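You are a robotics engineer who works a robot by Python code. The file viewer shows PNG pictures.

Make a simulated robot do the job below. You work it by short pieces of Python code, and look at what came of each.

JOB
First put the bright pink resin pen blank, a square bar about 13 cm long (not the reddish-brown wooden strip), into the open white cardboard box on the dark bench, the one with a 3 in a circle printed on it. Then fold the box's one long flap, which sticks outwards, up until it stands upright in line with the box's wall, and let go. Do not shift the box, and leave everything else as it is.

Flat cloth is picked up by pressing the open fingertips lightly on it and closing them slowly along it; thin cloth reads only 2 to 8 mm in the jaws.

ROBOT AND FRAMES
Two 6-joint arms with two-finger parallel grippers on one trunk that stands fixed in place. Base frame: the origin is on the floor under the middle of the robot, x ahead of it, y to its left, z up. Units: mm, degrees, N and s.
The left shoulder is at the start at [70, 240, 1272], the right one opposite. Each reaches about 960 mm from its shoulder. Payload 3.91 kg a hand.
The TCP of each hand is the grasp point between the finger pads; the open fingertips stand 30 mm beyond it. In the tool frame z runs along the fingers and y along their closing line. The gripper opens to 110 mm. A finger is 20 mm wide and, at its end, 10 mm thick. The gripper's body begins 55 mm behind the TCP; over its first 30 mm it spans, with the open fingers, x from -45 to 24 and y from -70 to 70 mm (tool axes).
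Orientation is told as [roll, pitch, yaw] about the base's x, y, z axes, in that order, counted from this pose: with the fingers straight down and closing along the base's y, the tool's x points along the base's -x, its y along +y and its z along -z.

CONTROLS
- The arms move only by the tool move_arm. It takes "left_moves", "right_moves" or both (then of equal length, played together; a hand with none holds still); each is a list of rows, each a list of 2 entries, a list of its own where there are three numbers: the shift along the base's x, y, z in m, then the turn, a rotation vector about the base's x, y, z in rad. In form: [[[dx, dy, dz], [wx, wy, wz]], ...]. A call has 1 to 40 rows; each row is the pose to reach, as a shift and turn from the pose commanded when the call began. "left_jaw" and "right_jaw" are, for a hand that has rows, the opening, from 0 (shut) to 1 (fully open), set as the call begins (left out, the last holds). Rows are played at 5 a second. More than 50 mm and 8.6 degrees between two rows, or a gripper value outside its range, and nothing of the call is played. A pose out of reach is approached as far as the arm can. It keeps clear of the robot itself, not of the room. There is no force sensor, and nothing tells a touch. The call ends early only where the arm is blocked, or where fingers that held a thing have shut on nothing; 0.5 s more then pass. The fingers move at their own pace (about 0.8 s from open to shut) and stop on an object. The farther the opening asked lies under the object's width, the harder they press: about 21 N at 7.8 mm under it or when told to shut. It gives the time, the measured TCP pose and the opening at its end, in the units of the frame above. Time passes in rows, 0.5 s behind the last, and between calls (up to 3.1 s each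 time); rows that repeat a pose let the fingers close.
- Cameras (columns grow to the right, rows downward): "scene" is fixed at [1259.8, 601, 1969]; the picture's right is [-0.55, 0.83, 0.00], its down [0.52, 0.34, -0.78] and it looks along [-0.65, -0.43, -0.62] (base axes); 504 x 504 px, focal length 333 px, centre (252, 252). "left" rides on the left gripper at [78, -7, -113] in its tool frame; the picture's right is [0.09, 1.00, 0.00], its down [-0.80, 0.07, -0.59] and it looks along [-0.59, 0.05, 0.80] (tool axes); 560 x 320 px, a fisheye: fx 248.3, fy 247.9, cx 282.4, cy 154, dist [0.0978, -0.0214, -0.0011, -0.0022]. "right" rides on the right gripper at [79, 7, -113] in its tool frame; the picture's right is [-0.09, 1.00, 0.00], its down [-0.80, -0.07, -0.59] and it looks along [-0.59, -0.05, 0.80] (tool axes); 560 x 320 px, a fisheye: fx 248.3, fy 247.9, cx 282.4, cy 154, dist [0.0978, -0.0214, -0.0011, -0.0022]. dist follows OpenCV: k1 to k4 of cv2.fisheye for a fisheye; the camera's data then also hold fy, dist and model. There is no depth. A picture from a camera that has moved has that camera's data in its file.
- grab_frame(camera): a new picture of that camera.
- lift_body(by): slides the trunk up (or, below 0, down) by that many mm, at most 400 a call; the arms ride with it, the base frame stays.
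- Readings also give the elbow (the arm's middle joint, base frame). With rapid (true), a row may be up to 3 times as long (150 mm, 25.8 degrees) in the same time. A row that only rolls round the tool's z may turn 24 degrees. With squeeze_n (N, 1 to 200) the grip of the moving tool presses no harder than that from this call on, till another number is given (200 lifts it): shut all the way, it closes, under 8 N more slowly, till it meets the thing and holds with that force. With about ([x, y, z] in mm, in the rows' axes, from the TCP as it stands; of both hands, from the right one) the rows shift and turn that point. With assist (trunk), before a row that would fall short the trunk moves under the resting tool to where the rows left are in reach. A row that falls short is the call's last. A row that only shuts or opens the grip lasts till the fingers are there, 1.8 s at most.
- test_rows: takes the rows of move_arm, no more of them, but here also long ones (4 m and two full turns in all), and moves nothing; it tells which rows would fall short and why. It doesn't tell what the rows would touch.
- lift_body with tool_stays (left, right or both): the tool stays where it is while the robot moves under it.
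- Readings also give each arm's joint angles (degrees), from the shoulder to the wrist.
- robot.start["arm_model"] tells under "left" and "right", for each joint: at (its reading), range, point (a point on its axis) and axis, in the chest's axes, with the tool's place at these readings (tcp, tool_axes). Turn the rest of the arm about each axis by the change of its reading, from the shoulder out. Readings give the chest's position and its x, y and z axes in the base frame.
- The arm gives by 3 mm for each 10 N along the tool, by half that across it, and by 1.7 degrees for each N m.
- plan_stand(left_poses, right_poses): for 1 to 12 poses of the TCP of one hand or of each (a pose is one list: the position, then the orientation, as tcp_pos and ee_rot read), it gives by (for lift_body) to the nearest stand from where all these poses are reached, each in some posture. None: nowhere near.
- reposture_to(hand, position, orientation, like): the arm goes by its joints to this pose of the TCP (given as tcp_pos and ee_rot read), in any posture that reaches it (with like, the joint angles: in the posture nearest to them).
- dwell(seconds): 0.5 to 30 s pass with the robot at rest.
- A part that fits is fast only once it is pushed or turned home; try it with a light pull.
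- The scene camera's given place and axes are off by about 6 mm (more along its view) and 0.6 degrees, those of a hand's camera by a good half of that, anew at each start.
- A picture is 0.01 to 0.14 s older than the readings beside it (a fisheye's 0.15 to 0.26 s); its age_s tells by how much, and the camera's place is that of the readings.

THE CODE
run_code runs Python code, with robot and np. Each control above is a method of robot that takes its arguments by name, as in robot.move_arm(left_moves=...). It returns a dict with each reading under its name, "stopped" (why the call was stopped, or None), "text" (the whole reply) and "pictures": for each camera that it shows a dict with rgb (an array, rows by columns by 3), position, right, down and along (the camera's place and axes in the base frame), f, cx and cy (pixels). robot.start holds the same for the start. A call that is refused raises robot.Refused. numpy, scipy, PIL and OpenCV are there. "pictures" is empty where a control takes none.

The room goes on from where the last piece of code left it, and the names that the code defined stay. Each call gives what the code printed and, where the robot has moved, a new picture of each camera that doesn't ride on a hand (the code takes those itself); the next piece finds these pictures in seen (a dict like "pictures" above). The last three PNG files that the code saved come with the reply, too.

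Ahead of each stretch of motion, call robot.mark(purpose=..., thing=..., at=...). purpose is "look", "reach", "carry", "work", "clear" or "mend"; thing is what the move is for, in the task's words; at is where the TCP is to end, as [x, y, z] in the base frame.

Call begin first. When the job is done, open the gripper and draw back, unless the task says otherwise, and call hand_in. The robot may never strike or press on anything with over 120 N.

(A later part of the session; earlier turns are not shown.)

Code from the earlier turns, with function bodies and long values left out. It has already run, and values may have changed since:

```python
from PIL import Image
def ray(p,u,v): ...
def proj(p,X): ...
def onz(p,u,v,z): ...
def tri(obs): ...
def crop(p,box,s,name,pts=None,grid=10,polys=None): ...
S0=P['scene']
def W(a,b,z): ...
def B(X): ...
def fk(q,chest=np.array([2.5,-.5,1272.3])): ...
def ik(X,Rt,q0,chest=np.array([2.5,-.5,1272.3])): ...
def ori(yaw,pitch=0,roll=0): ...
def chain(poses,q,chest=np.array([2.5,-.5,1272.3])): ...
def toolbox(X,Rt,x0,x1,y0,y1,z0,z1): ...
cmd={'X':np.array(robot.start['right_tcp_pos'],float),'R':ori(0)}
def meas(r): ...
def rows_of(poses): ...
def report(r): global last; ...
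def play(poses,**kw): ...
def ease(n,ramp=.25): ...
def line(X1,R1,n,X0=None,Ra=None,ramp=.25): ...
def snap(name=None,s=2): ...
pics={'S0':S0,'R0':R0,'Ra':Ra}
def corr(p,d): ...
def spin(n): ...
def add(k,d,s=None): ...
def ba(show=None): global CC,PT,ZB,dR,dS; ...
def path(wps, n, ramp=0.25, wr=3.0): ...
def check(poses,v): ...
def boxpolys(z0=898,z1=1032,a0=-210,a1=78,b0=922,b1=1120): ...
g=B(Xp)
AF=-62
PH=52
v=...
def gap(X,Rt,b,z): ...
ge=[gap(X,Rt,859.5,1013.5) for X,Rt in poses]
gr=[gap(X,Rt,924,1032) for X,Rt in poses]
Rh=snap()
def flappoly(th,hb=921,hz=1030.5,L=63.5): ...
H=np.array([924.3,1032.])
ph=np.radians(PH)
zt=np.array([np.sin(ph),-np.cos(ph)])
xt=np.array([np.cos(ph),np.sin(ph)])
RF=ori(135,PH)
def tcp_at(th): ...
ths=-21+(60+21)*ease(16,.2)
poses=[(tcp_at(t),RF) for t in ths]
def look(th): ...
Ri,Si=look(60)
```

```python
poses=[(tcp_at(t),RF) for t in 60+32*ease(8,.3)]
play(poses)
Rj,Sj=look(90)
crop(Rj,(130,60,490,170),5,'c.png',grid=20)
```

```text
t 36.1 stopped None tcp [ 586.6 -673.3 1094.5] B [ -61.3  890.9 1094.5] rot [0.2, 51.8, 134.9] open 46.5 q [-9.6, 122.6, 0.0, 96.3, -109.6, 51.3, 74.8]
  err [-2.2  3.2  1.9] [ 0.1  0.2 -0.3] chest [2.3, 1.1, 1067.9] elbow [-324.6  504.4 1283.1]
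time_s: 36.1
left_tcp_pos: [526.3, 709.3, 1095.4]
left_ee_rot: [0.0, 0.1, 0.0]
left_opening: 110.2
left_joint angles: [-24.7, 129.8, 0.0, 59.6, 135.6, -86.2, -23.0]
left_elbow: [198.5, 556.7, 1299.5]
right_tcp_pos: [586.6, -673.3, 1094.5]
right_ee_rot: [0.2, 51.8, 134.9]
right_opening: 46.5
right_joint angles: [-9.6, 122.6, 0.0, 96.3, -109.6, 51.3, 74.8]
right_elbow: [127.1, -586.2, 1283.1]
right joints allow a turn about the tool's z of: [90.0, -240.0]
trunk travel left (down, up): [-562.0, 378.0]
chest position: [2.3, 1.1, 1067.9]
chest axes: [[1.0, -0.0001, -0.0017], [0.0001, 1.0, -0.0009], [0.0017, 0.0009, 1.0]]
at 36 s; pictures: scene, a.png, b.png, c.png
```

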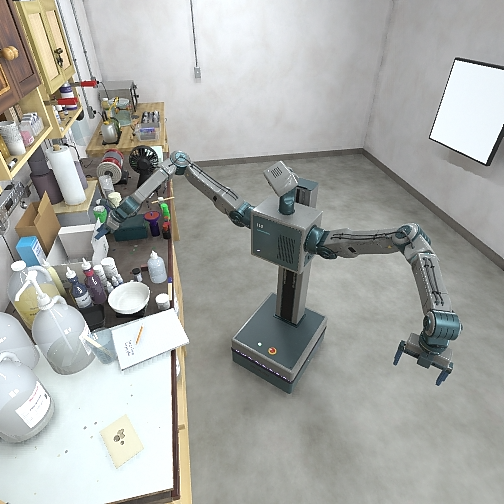

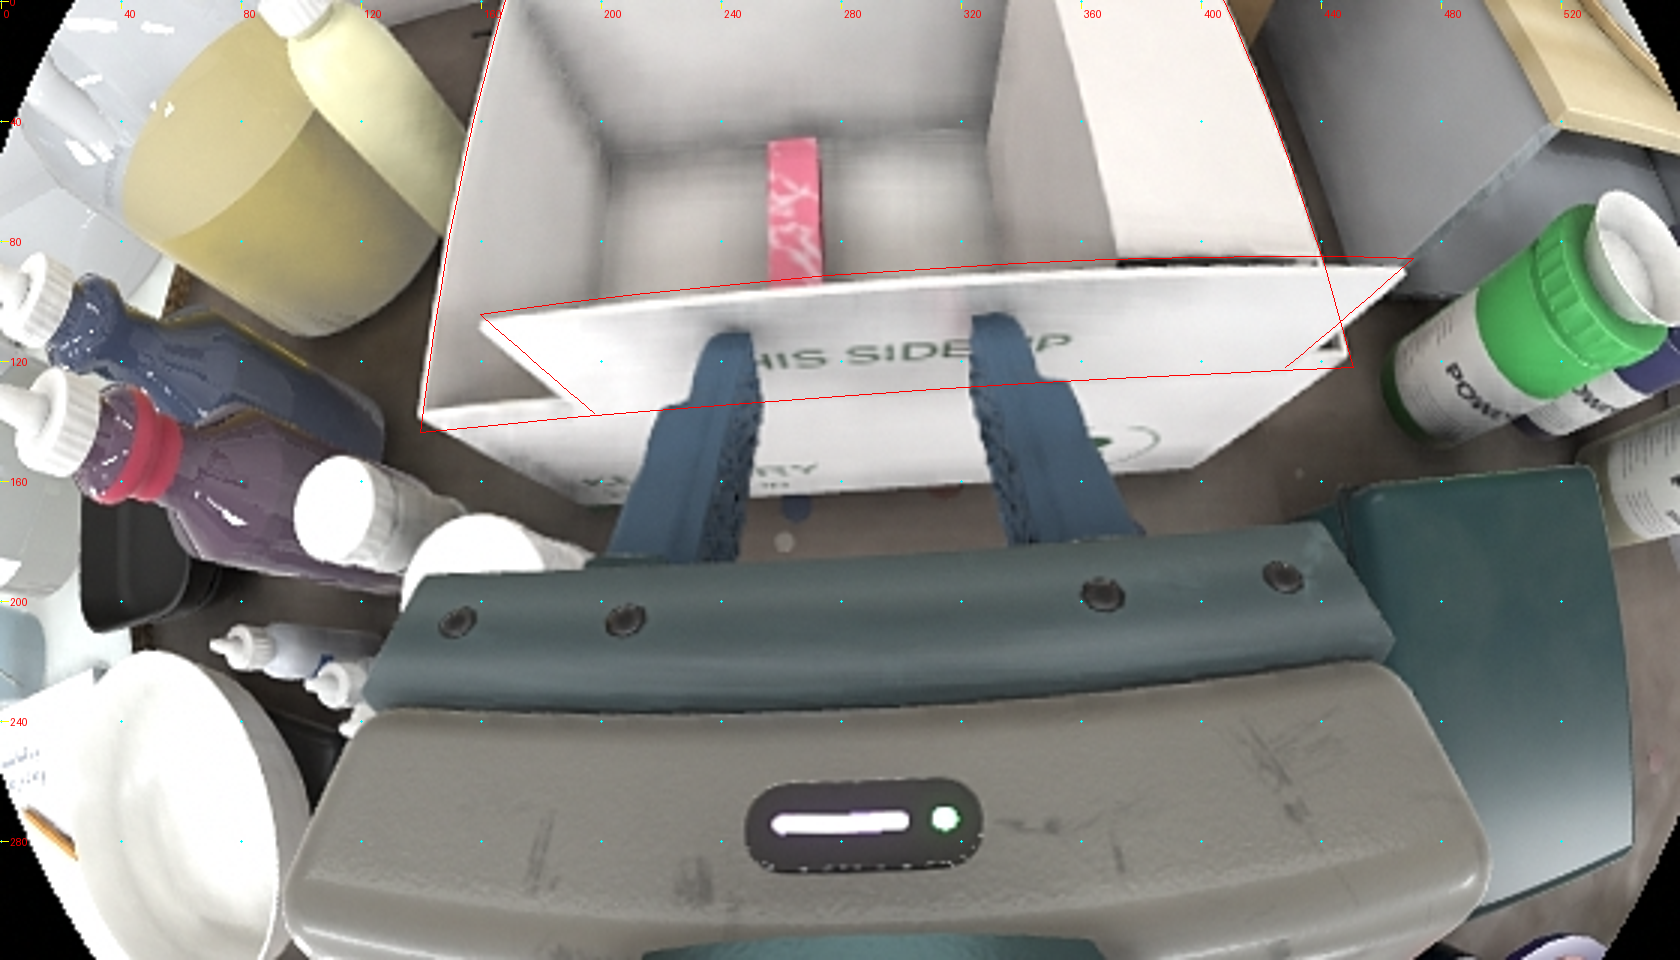

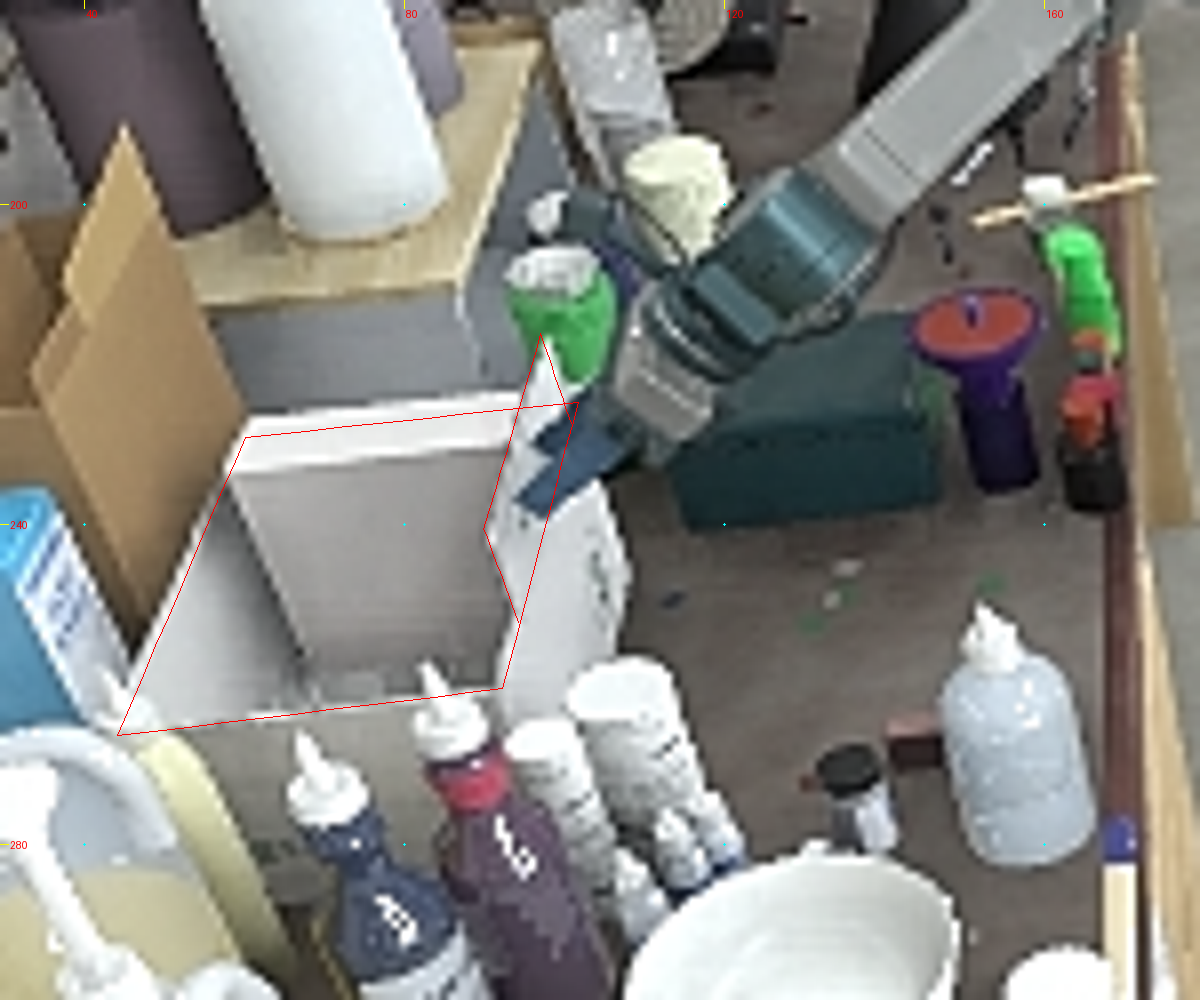

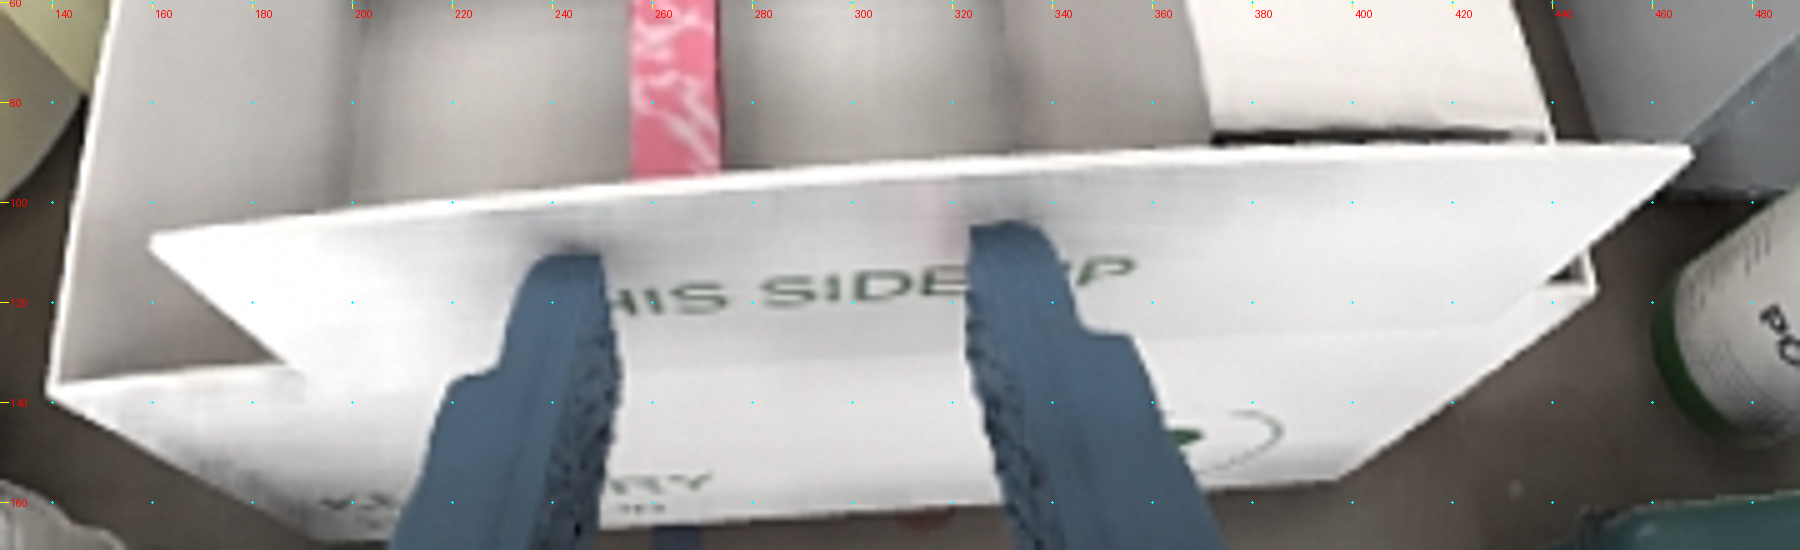

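```python
crop(Ri,(130,80,300,180),9,'a.png');crop(Rj,(130,90,300,190),9,'b.png');crop(Rj,(350,70,490,180),9,'c.png')
ci=corr(Ri,dR);cj=corr(Rj,dR)
print('i rim',B(onz(ci,137.5,117,1032)),'foot',B(onz(ci,397,140,897.4)),'small',B(onz(ci,259.2,162.2,897.4)),B(PT['small']))
print('j rim',B(onz(cj,138.6,139,1032)),B(onz(cj,449,118.3,1032)),'foot',B(onz(cj,397,155.3,897.4)),'small',B(onz(cj,261.1,180.2,897.4)))
def ona(p,u,v,a):
    o,d=ray(p,u,v);o=B(o);d=B(d);return o+d*(a-o[0])/d[0]
for z in (1094,1096,1098):print('top',B(onz(cj,159.3,108,z)),B(onz(cj,468.3,90.3,z)))
```

```text
i rim [  79.2  924.2 1032. ] foot [-212.   925.3  897.4] small [-17.9 906.6 897.4] [-17.8 904.4 897.4]
j rim [  81.   928.3 1032. ] [-208.6  927.2 1032. ] foot [-208.4  927.8  897.4] small [-16.7 906.4 897.4]
top [  22.   923.8 1094. ] [-185.1  922.8 1094. ]
top [  20.7  922.7 1096. ] [-183.2  921.7 1096. ]
top [  19.4  921.6 1098. ] [-181.4  920.6 1098. ]
at 36 s; pictures: a.png, b.png, c.png
```

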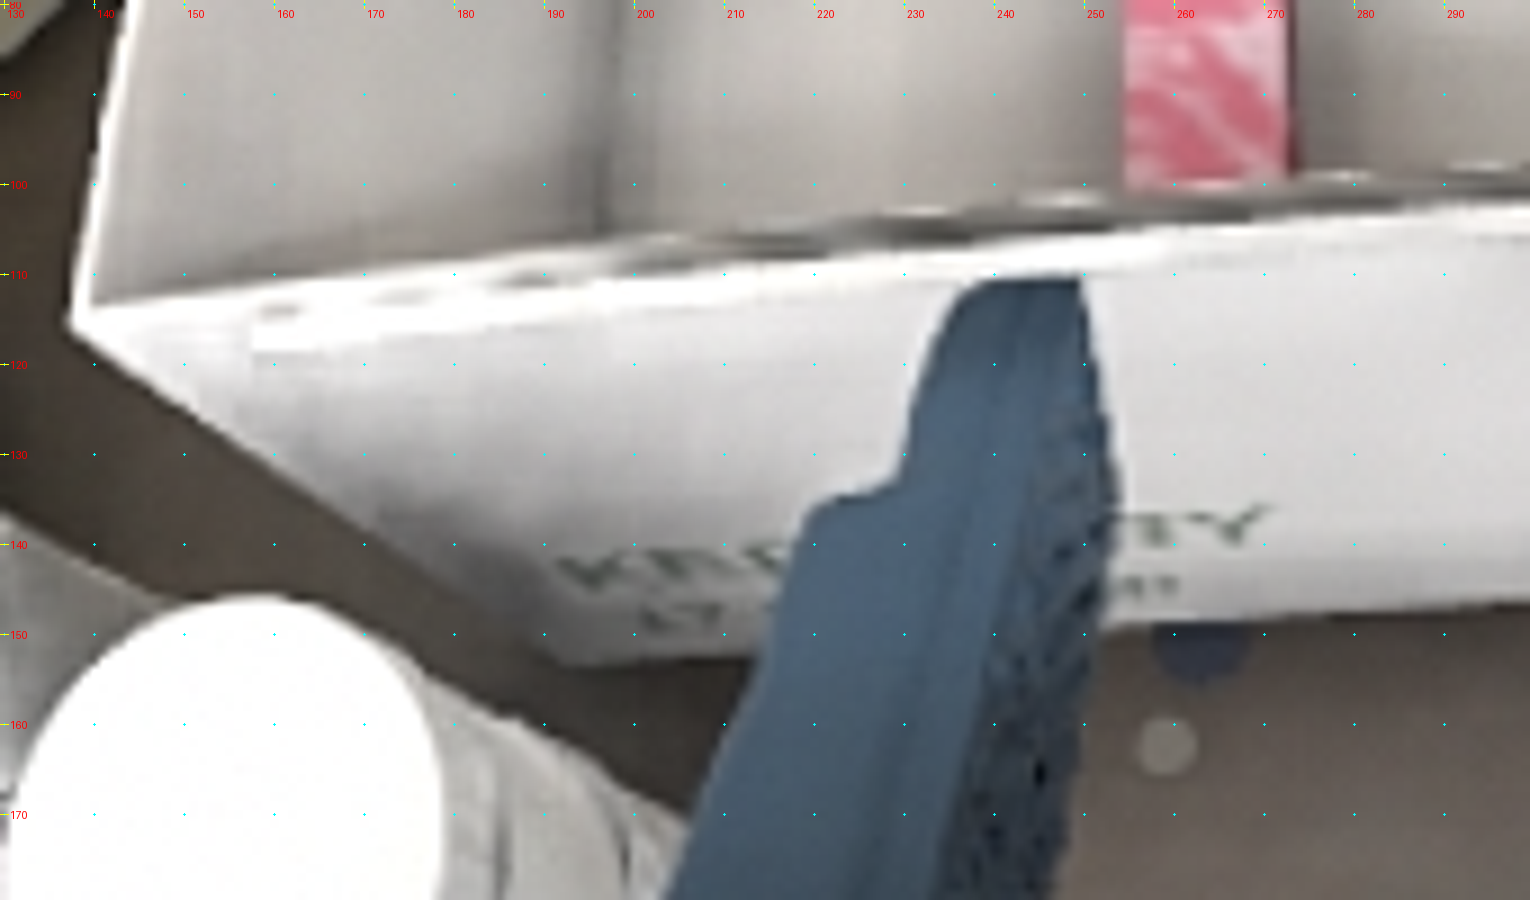

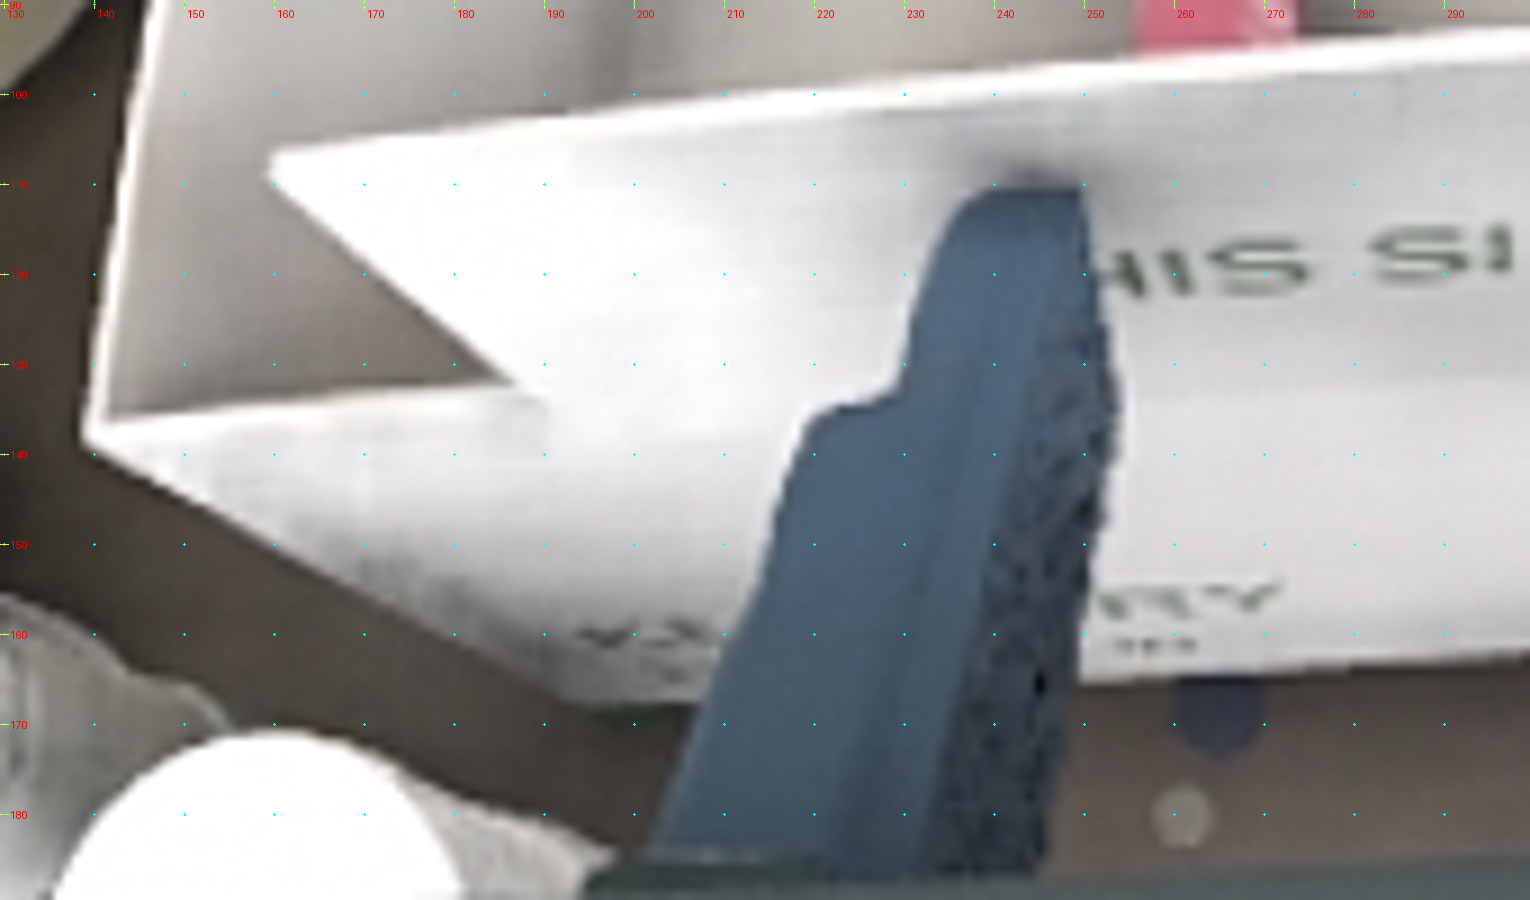

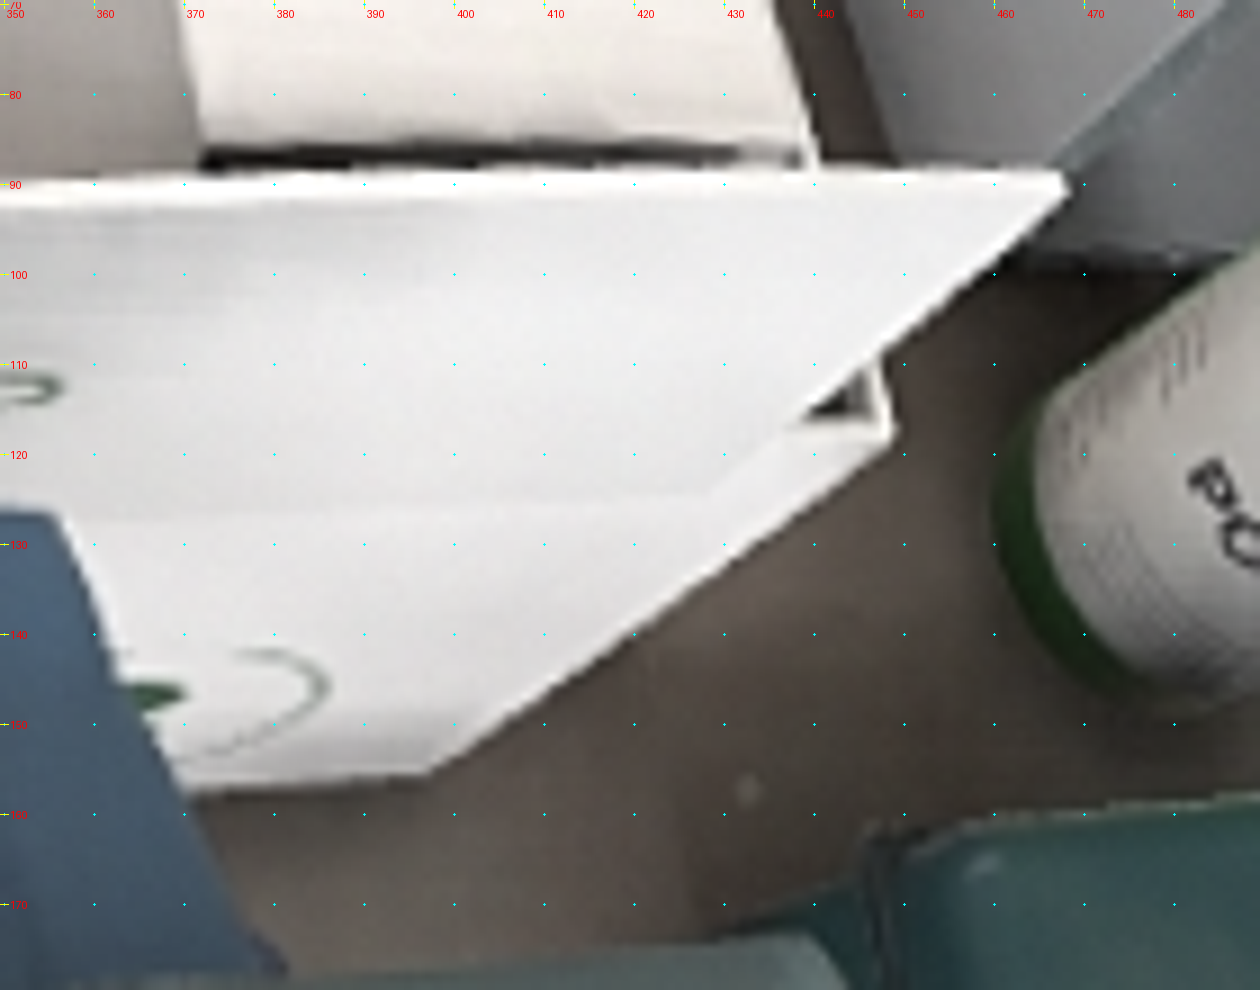

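```python
for a,uv1,uv2 in((-184,(468.3,90.6),(428.5,124.5)),(-184,(468.3,90.6),(438.5,116)),(21.7,(159.3,109.3),(187,132.3))):
    p1,p2=ona(cj,*uv1,a),ona(cj,*uv2,a);print(p1,p2,np.degrees(np.arctan2(p1[2]-p2[2],p2[1]-p1[1])))
g=B(cmd['X']);Xb=W(AF,g[1]-26,g[2]+1)
robot.mark(purpose='clear',thing="the box's long flap",at=Xb.round().tolist())
play(line(Xb,RF,5,ramp=.4))
Rk,Sk=look(90)
crop(Rk,(130,40,490,170),5,'c.png',grid=20)
```

```text
[-184.   922.  1095.1] [-184.   921.4 1033.6] 90.52066932554685
[-184.   922.  1095.1] [-184.   921.7 1051.9] 90.33070984061268
[  21.7  922.7 1094.2] [  21.7  922.9 1049.4] 89.73612010595224
t 37.6 stopped None tcp [ 569.5 -657.6 1092.7] B [ -62.3  867.7 1092.7] rot [0.0, 52.1, 135.0] open 46.5 q [-5.1, 119.7, 0.0, 101.2, -112.8, 56.0, 76.0]
  err [-1.   0.5 -0.9] [-0.1 -0.1  0. ] chest [3.1, -0.6, 1068.2] elbow [-345.4  498.7 1269.5]
at 38 s; pictures: scene, a.png, b.png, c.png
```

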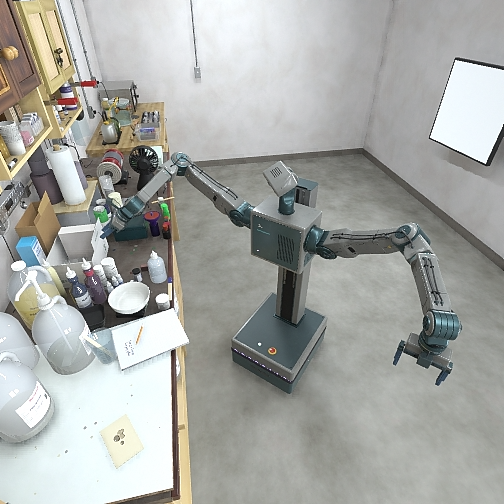

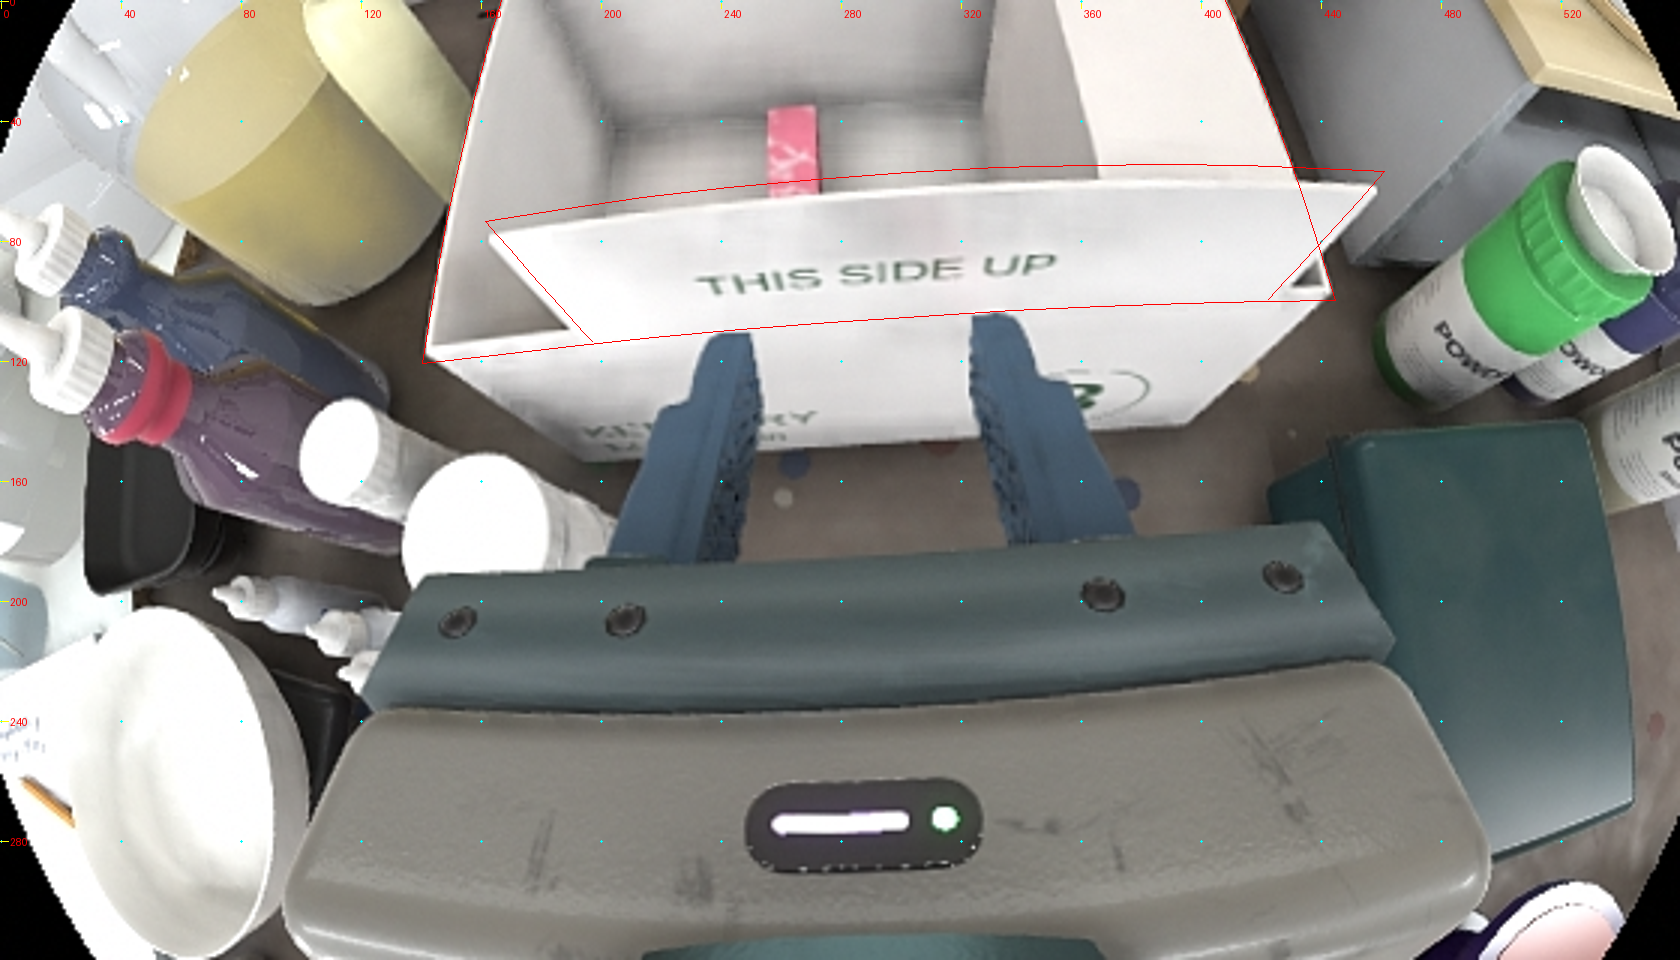

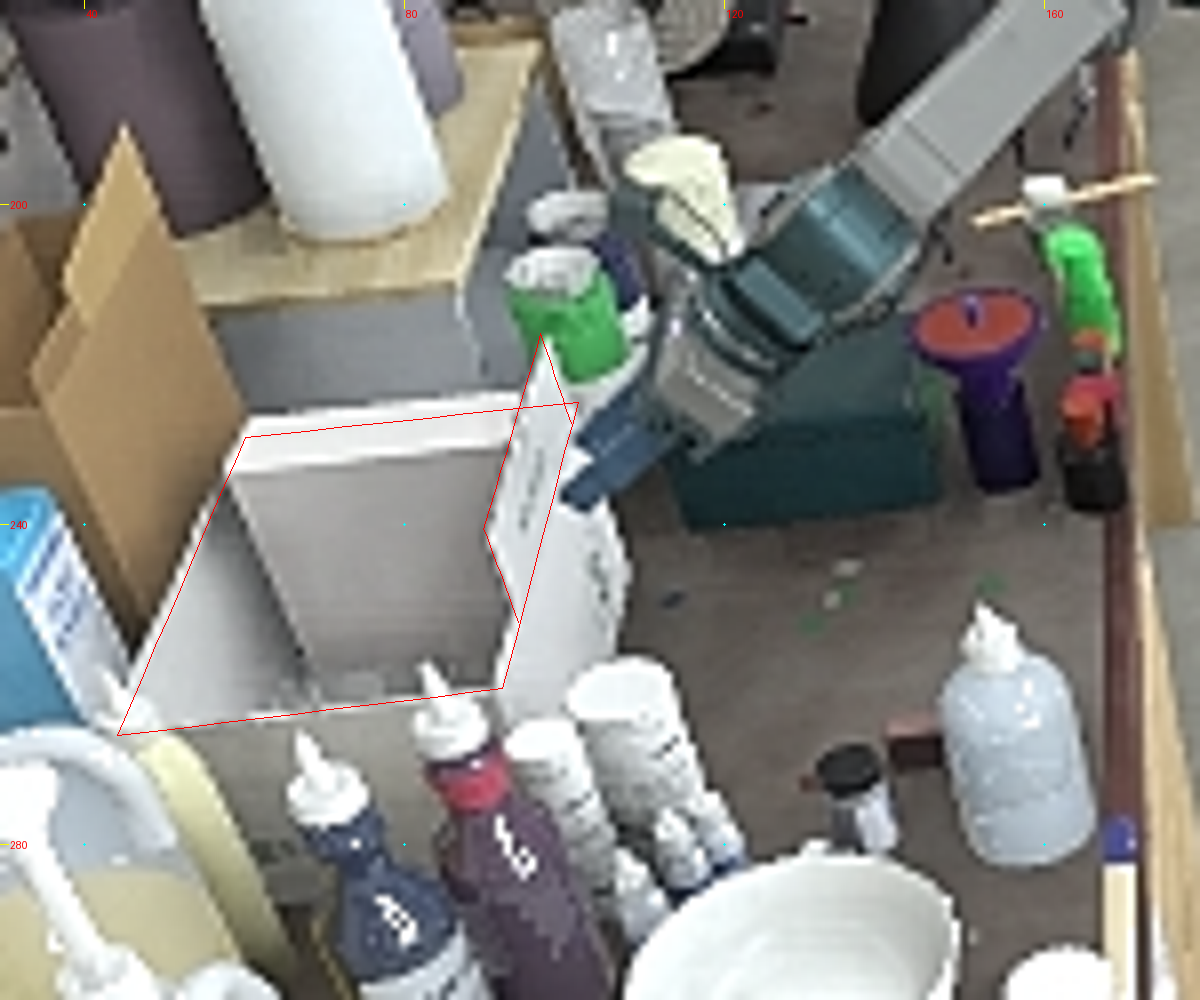

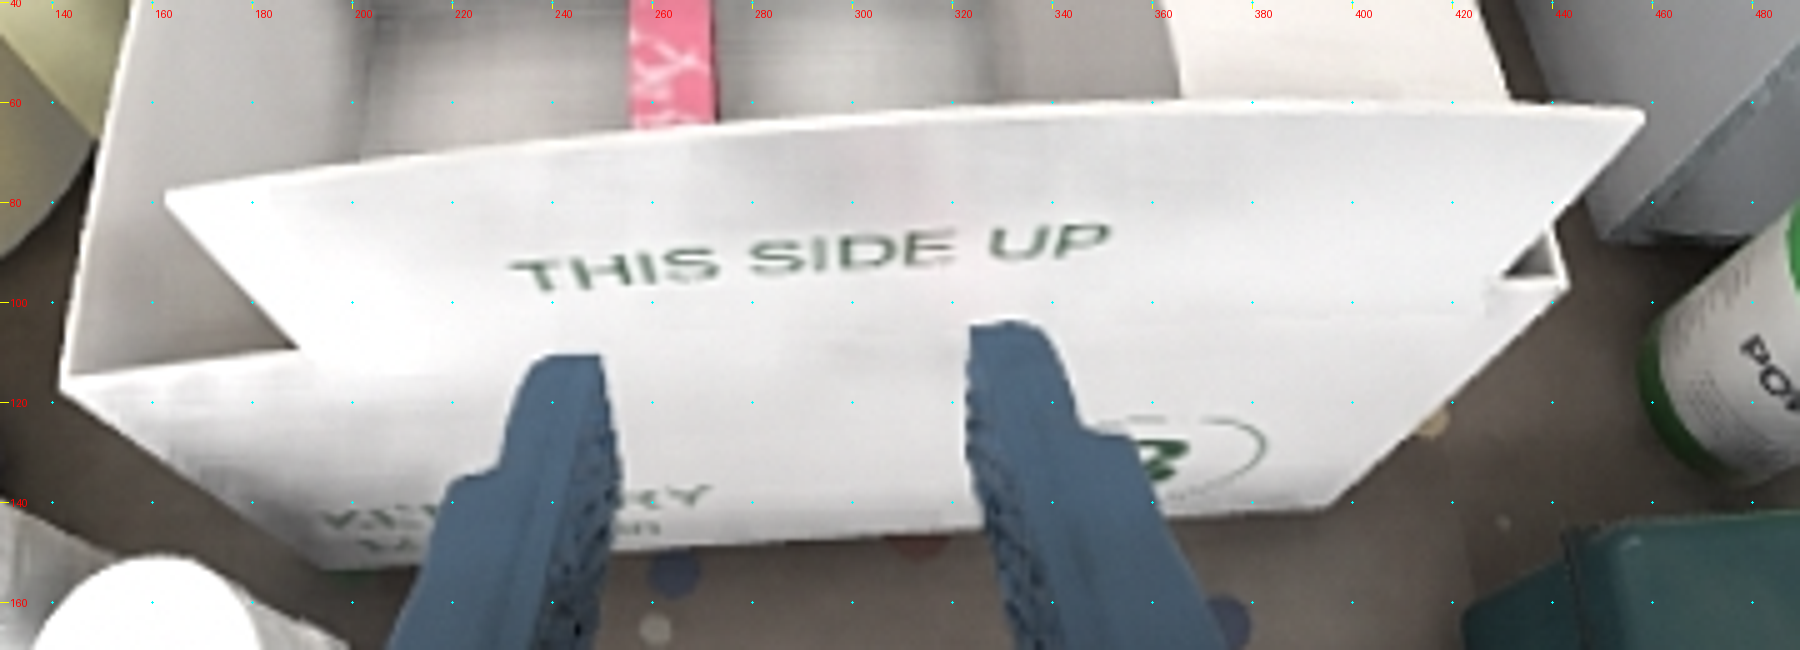

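```python
ck=corr(Rk,dR)
print('rim',B(onz(ck,141.2,117.8,1032)),B(onz(ck,443.6,97.2,1032)),'small',B(onz(ck,260.7,165.3,897.4)))
for da in (-1.5,0,1.5):
  for a,uv1,uv2 in((-184.3,(458.6,63.6),(430,95)),(20.7,(162.3,80),(189.6,109.5))):
    p1,p2=ona(ck,*uv1,a+da),ona(ck,*uv2,a+da);print(p1,p2,np.degrees(np.arctan2(p1[2]-p2[2],p2[1]-p1[1])))
for a,uv1,uv2 in((-209,(443.6,97.2),(395,141)),(80,(141.2,117.8),(194,153.3))):
    p1,p2=ona(ck,*uv1,a),ona(ck,*uv2,a);print('wall',p1,p2,np.degrees(np.arctan2(p1[2]-p2[2],p2[1]-p1[1])))
Xe=W(-55,760,1200);Re_=ori(135,40)
poses=line(Xe,Re_,8,ramp=.35);print(check(poses,[B(p[0]) for p in poses]))
```

```text
rim [  78.5  926.7 1032. ] [-208.8  926.3 1032. ] small [-18.4 904.8 897.4]
[-185.8  922.5 1092.2] [-185.8  922.  1044.8] 90.55165635032907
[  19.2  920.3 1095.8] [  19.2  920.4 1048.6] 89.88718264926136
[-184.3  921.3 1093.8] [-184.3  920.9 1047. ] 90.55165635032897
[  20.7  922.  1093.5] [  20.7  922.1 1045.4] 89.88718264926132
[-182.8  920.2 1095.5] [-182.8  919.7 1049.2] 90.551656350329
[  22.2  923.6 1091.2] [  22.2  923.7 1042.3] 89.88718264926128
wall [-209.   926.5 1031.7] [-209.   926.7  898.4] 89.8990145016497
wall [  80.   927.7 1030. ] [ 80.  929.1 895.2] 89.39387825887437
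[ -61.8  865.  1097.3] q [  -5.3  120.4    0.   101.4 -111.7   56.    75.9] e 0.0 elbow [-343.   497.9 1273.8]
[ -61.   853.8 1108.3] q [  -3.5  121.2    0.   102.2 -108.8   57.6   74.3] e 0.0 elbow [-345.5  491.5 1279.5]
[ -59.8  835.2 1126.4] q [  -0.7  122.8    0.   103.2 -103.8   59.9   72.1] e 0.0 elbow [-348.2  480.  1290.8]
[ -58.5  814.3 1146.8] q [  1.9 125.1   0.  104.  -98.   62.1  69.8] e 0.0 elbow [-349.2  465.8 1305.5]
[ -57.2  793.4 1167.3] q [  4.2 127.9   0.  104.5 -92.   64.   67.6] e 0.0 elbow [-348.4  450.  1321.5]
[ -56.   774.9 1185.4] q [  5.9 130.6   0.  104.6 -86.5  65.4  65.5] e 0.0 elbow [-346.4  434.9 1336.2]
[ -55.2  763.7 1196.4] q [  6.9 132.3   0.  104.5 -83.1  66.3  64.3] e 0.0 elbow [-344.6  425.3 1345.1]
[ -55.  760. 1200.] q [  7.2 132.8   0.  104.4 -82.   66.6  63.9] e 0.0 elbow [-344.  422. 1348.]
every row is in reach
True
at 38 s; pictures: scene
```

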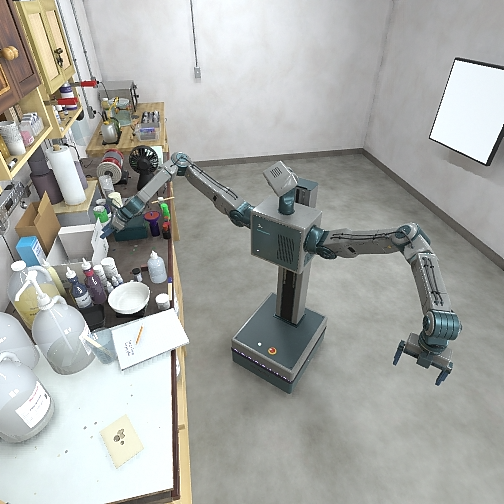

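```python
robot.mark(purpose='clear',thing="the box's long flap",at=Xe.round().tolist())
play(poses,right_jaw=1)
Rl=snap();Sl=robot.grab_frame(camera='scene')['pictures']['scene']
crop(corr(Rl,dR),(0,0,560,320),3,'a.png',polys=flappoly(90,922,1032,62),grid=40)
bx=(0,140,200,360)
Image.fromarray(np.hstack([np.array(Image.fromarray(s['rgb']).crop(bx).resize((800,880),Image.BICUBIC)) for s in (S0,Sl)])).save('b.png')
```

```text
t 39.6 stopped None tcp [ 496.6 -574.7 1202.3] B [ -55.2  757.5 1202.3] rot [0.1, 39.9, 135.0] open 109.4 q [7.8, 133.0, 0.0, 104.2, -81.5, 67.0, 63.3]
  err [-1.9  1.6  2.3] [ 0.   0.1 -0.1] chest [2.9, -0.2, 1068.2] elbow [-344.6  417.5 1347.4]
at 40 s; pictures: scene, a.png, b.png
```

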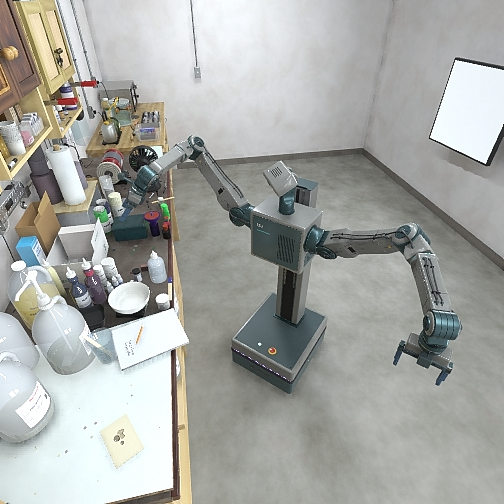

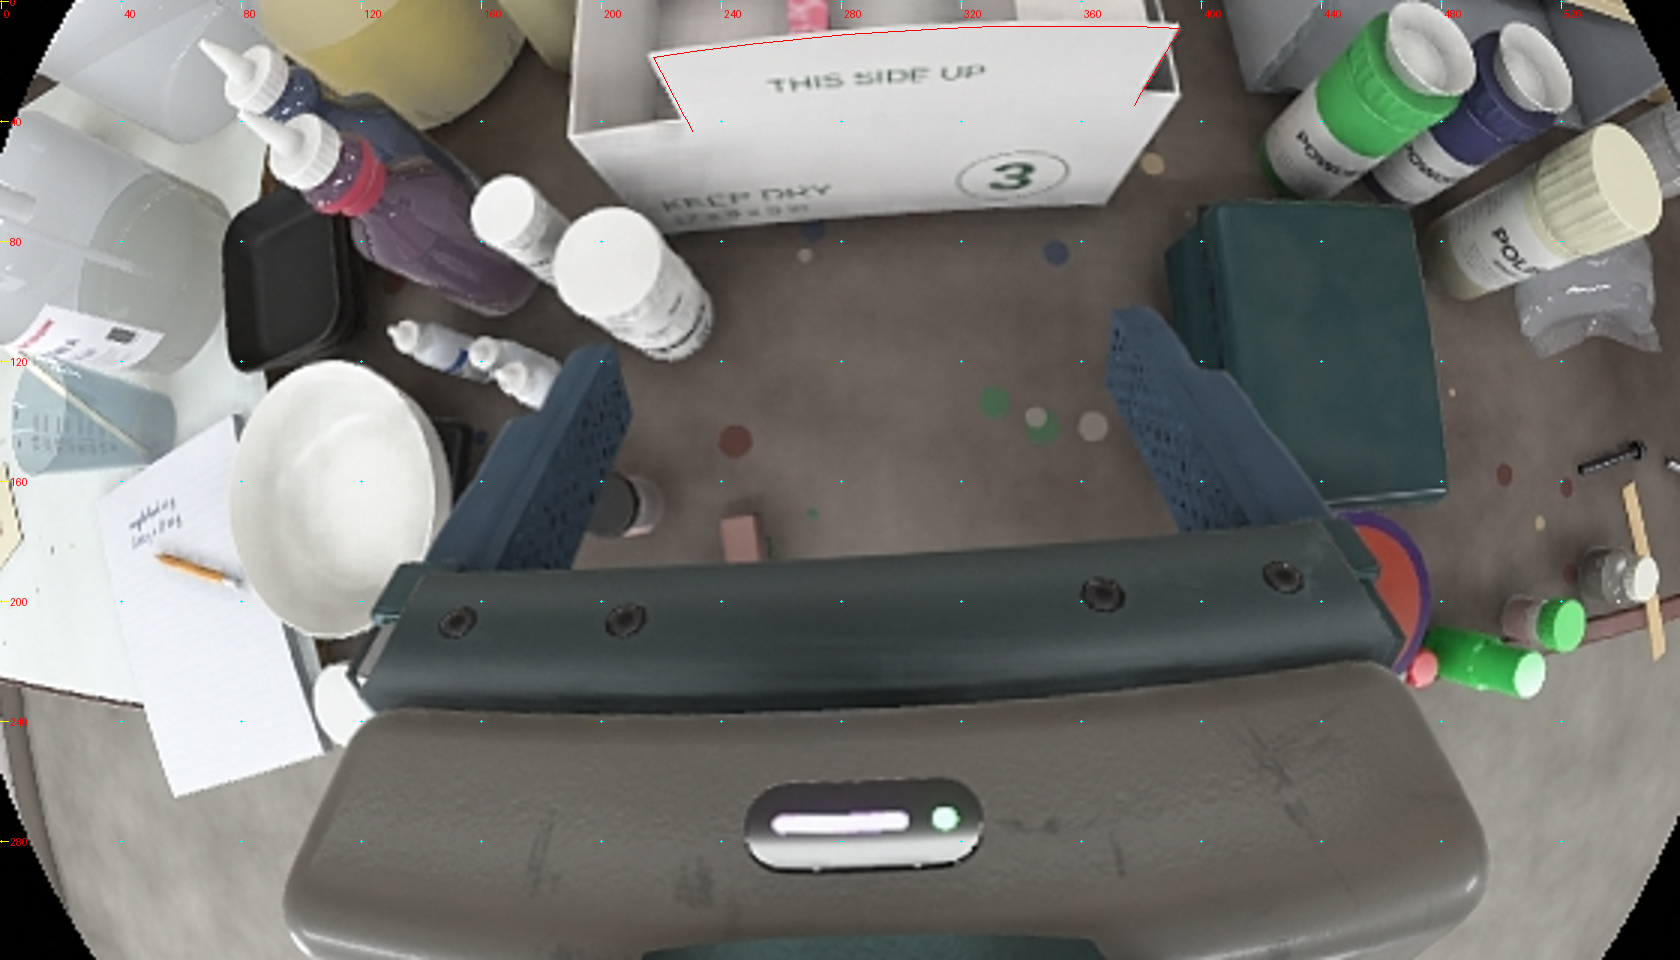

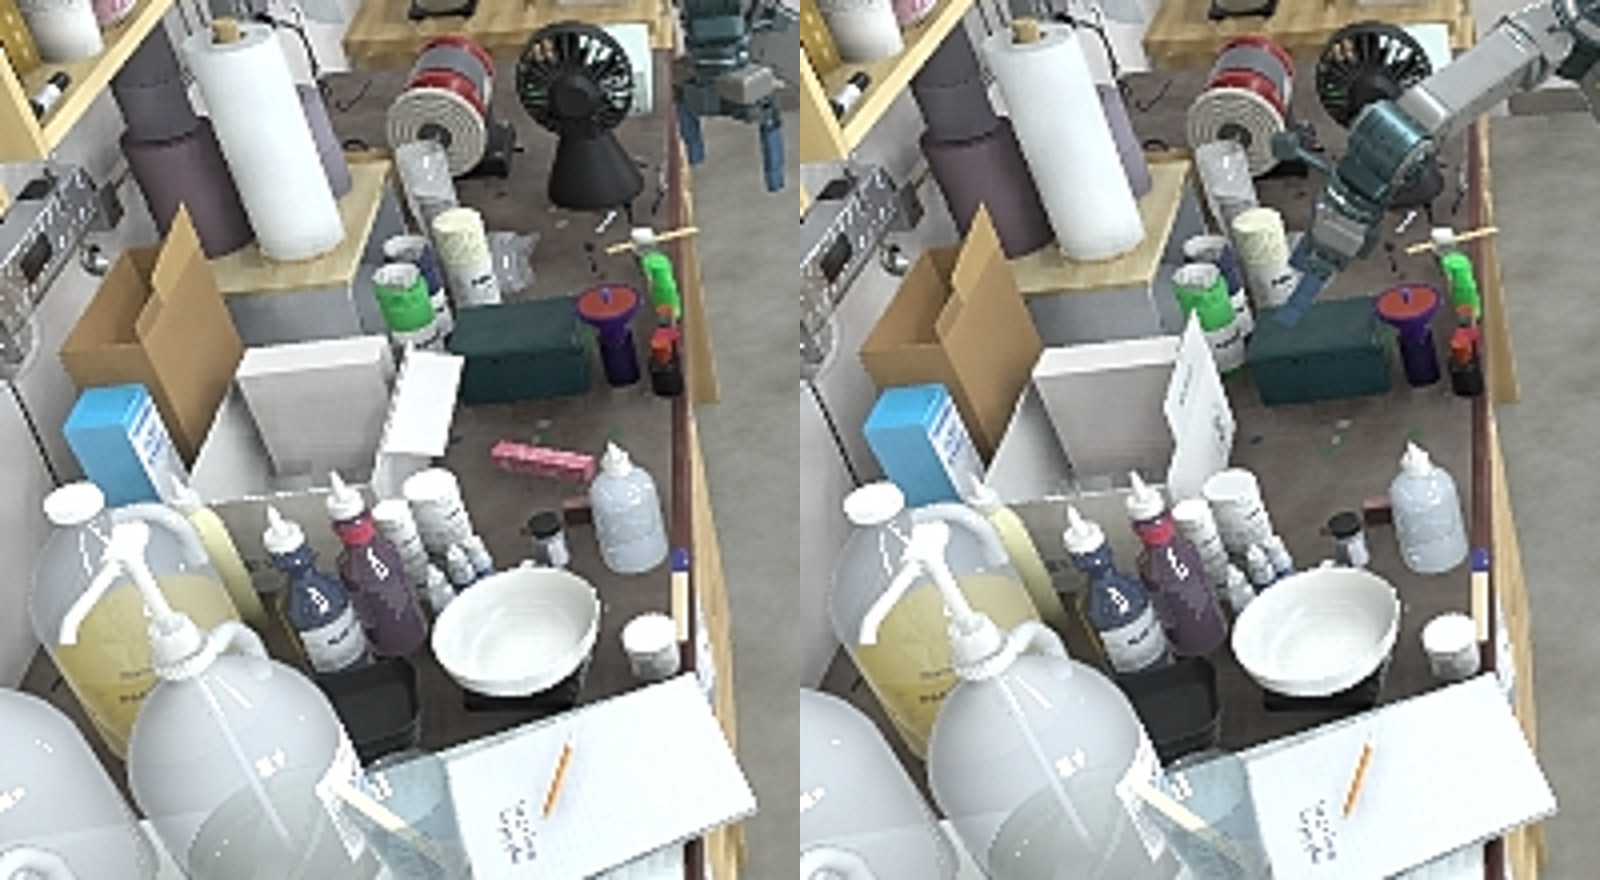

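Request:
hand_in()

```text
Handed in.
```

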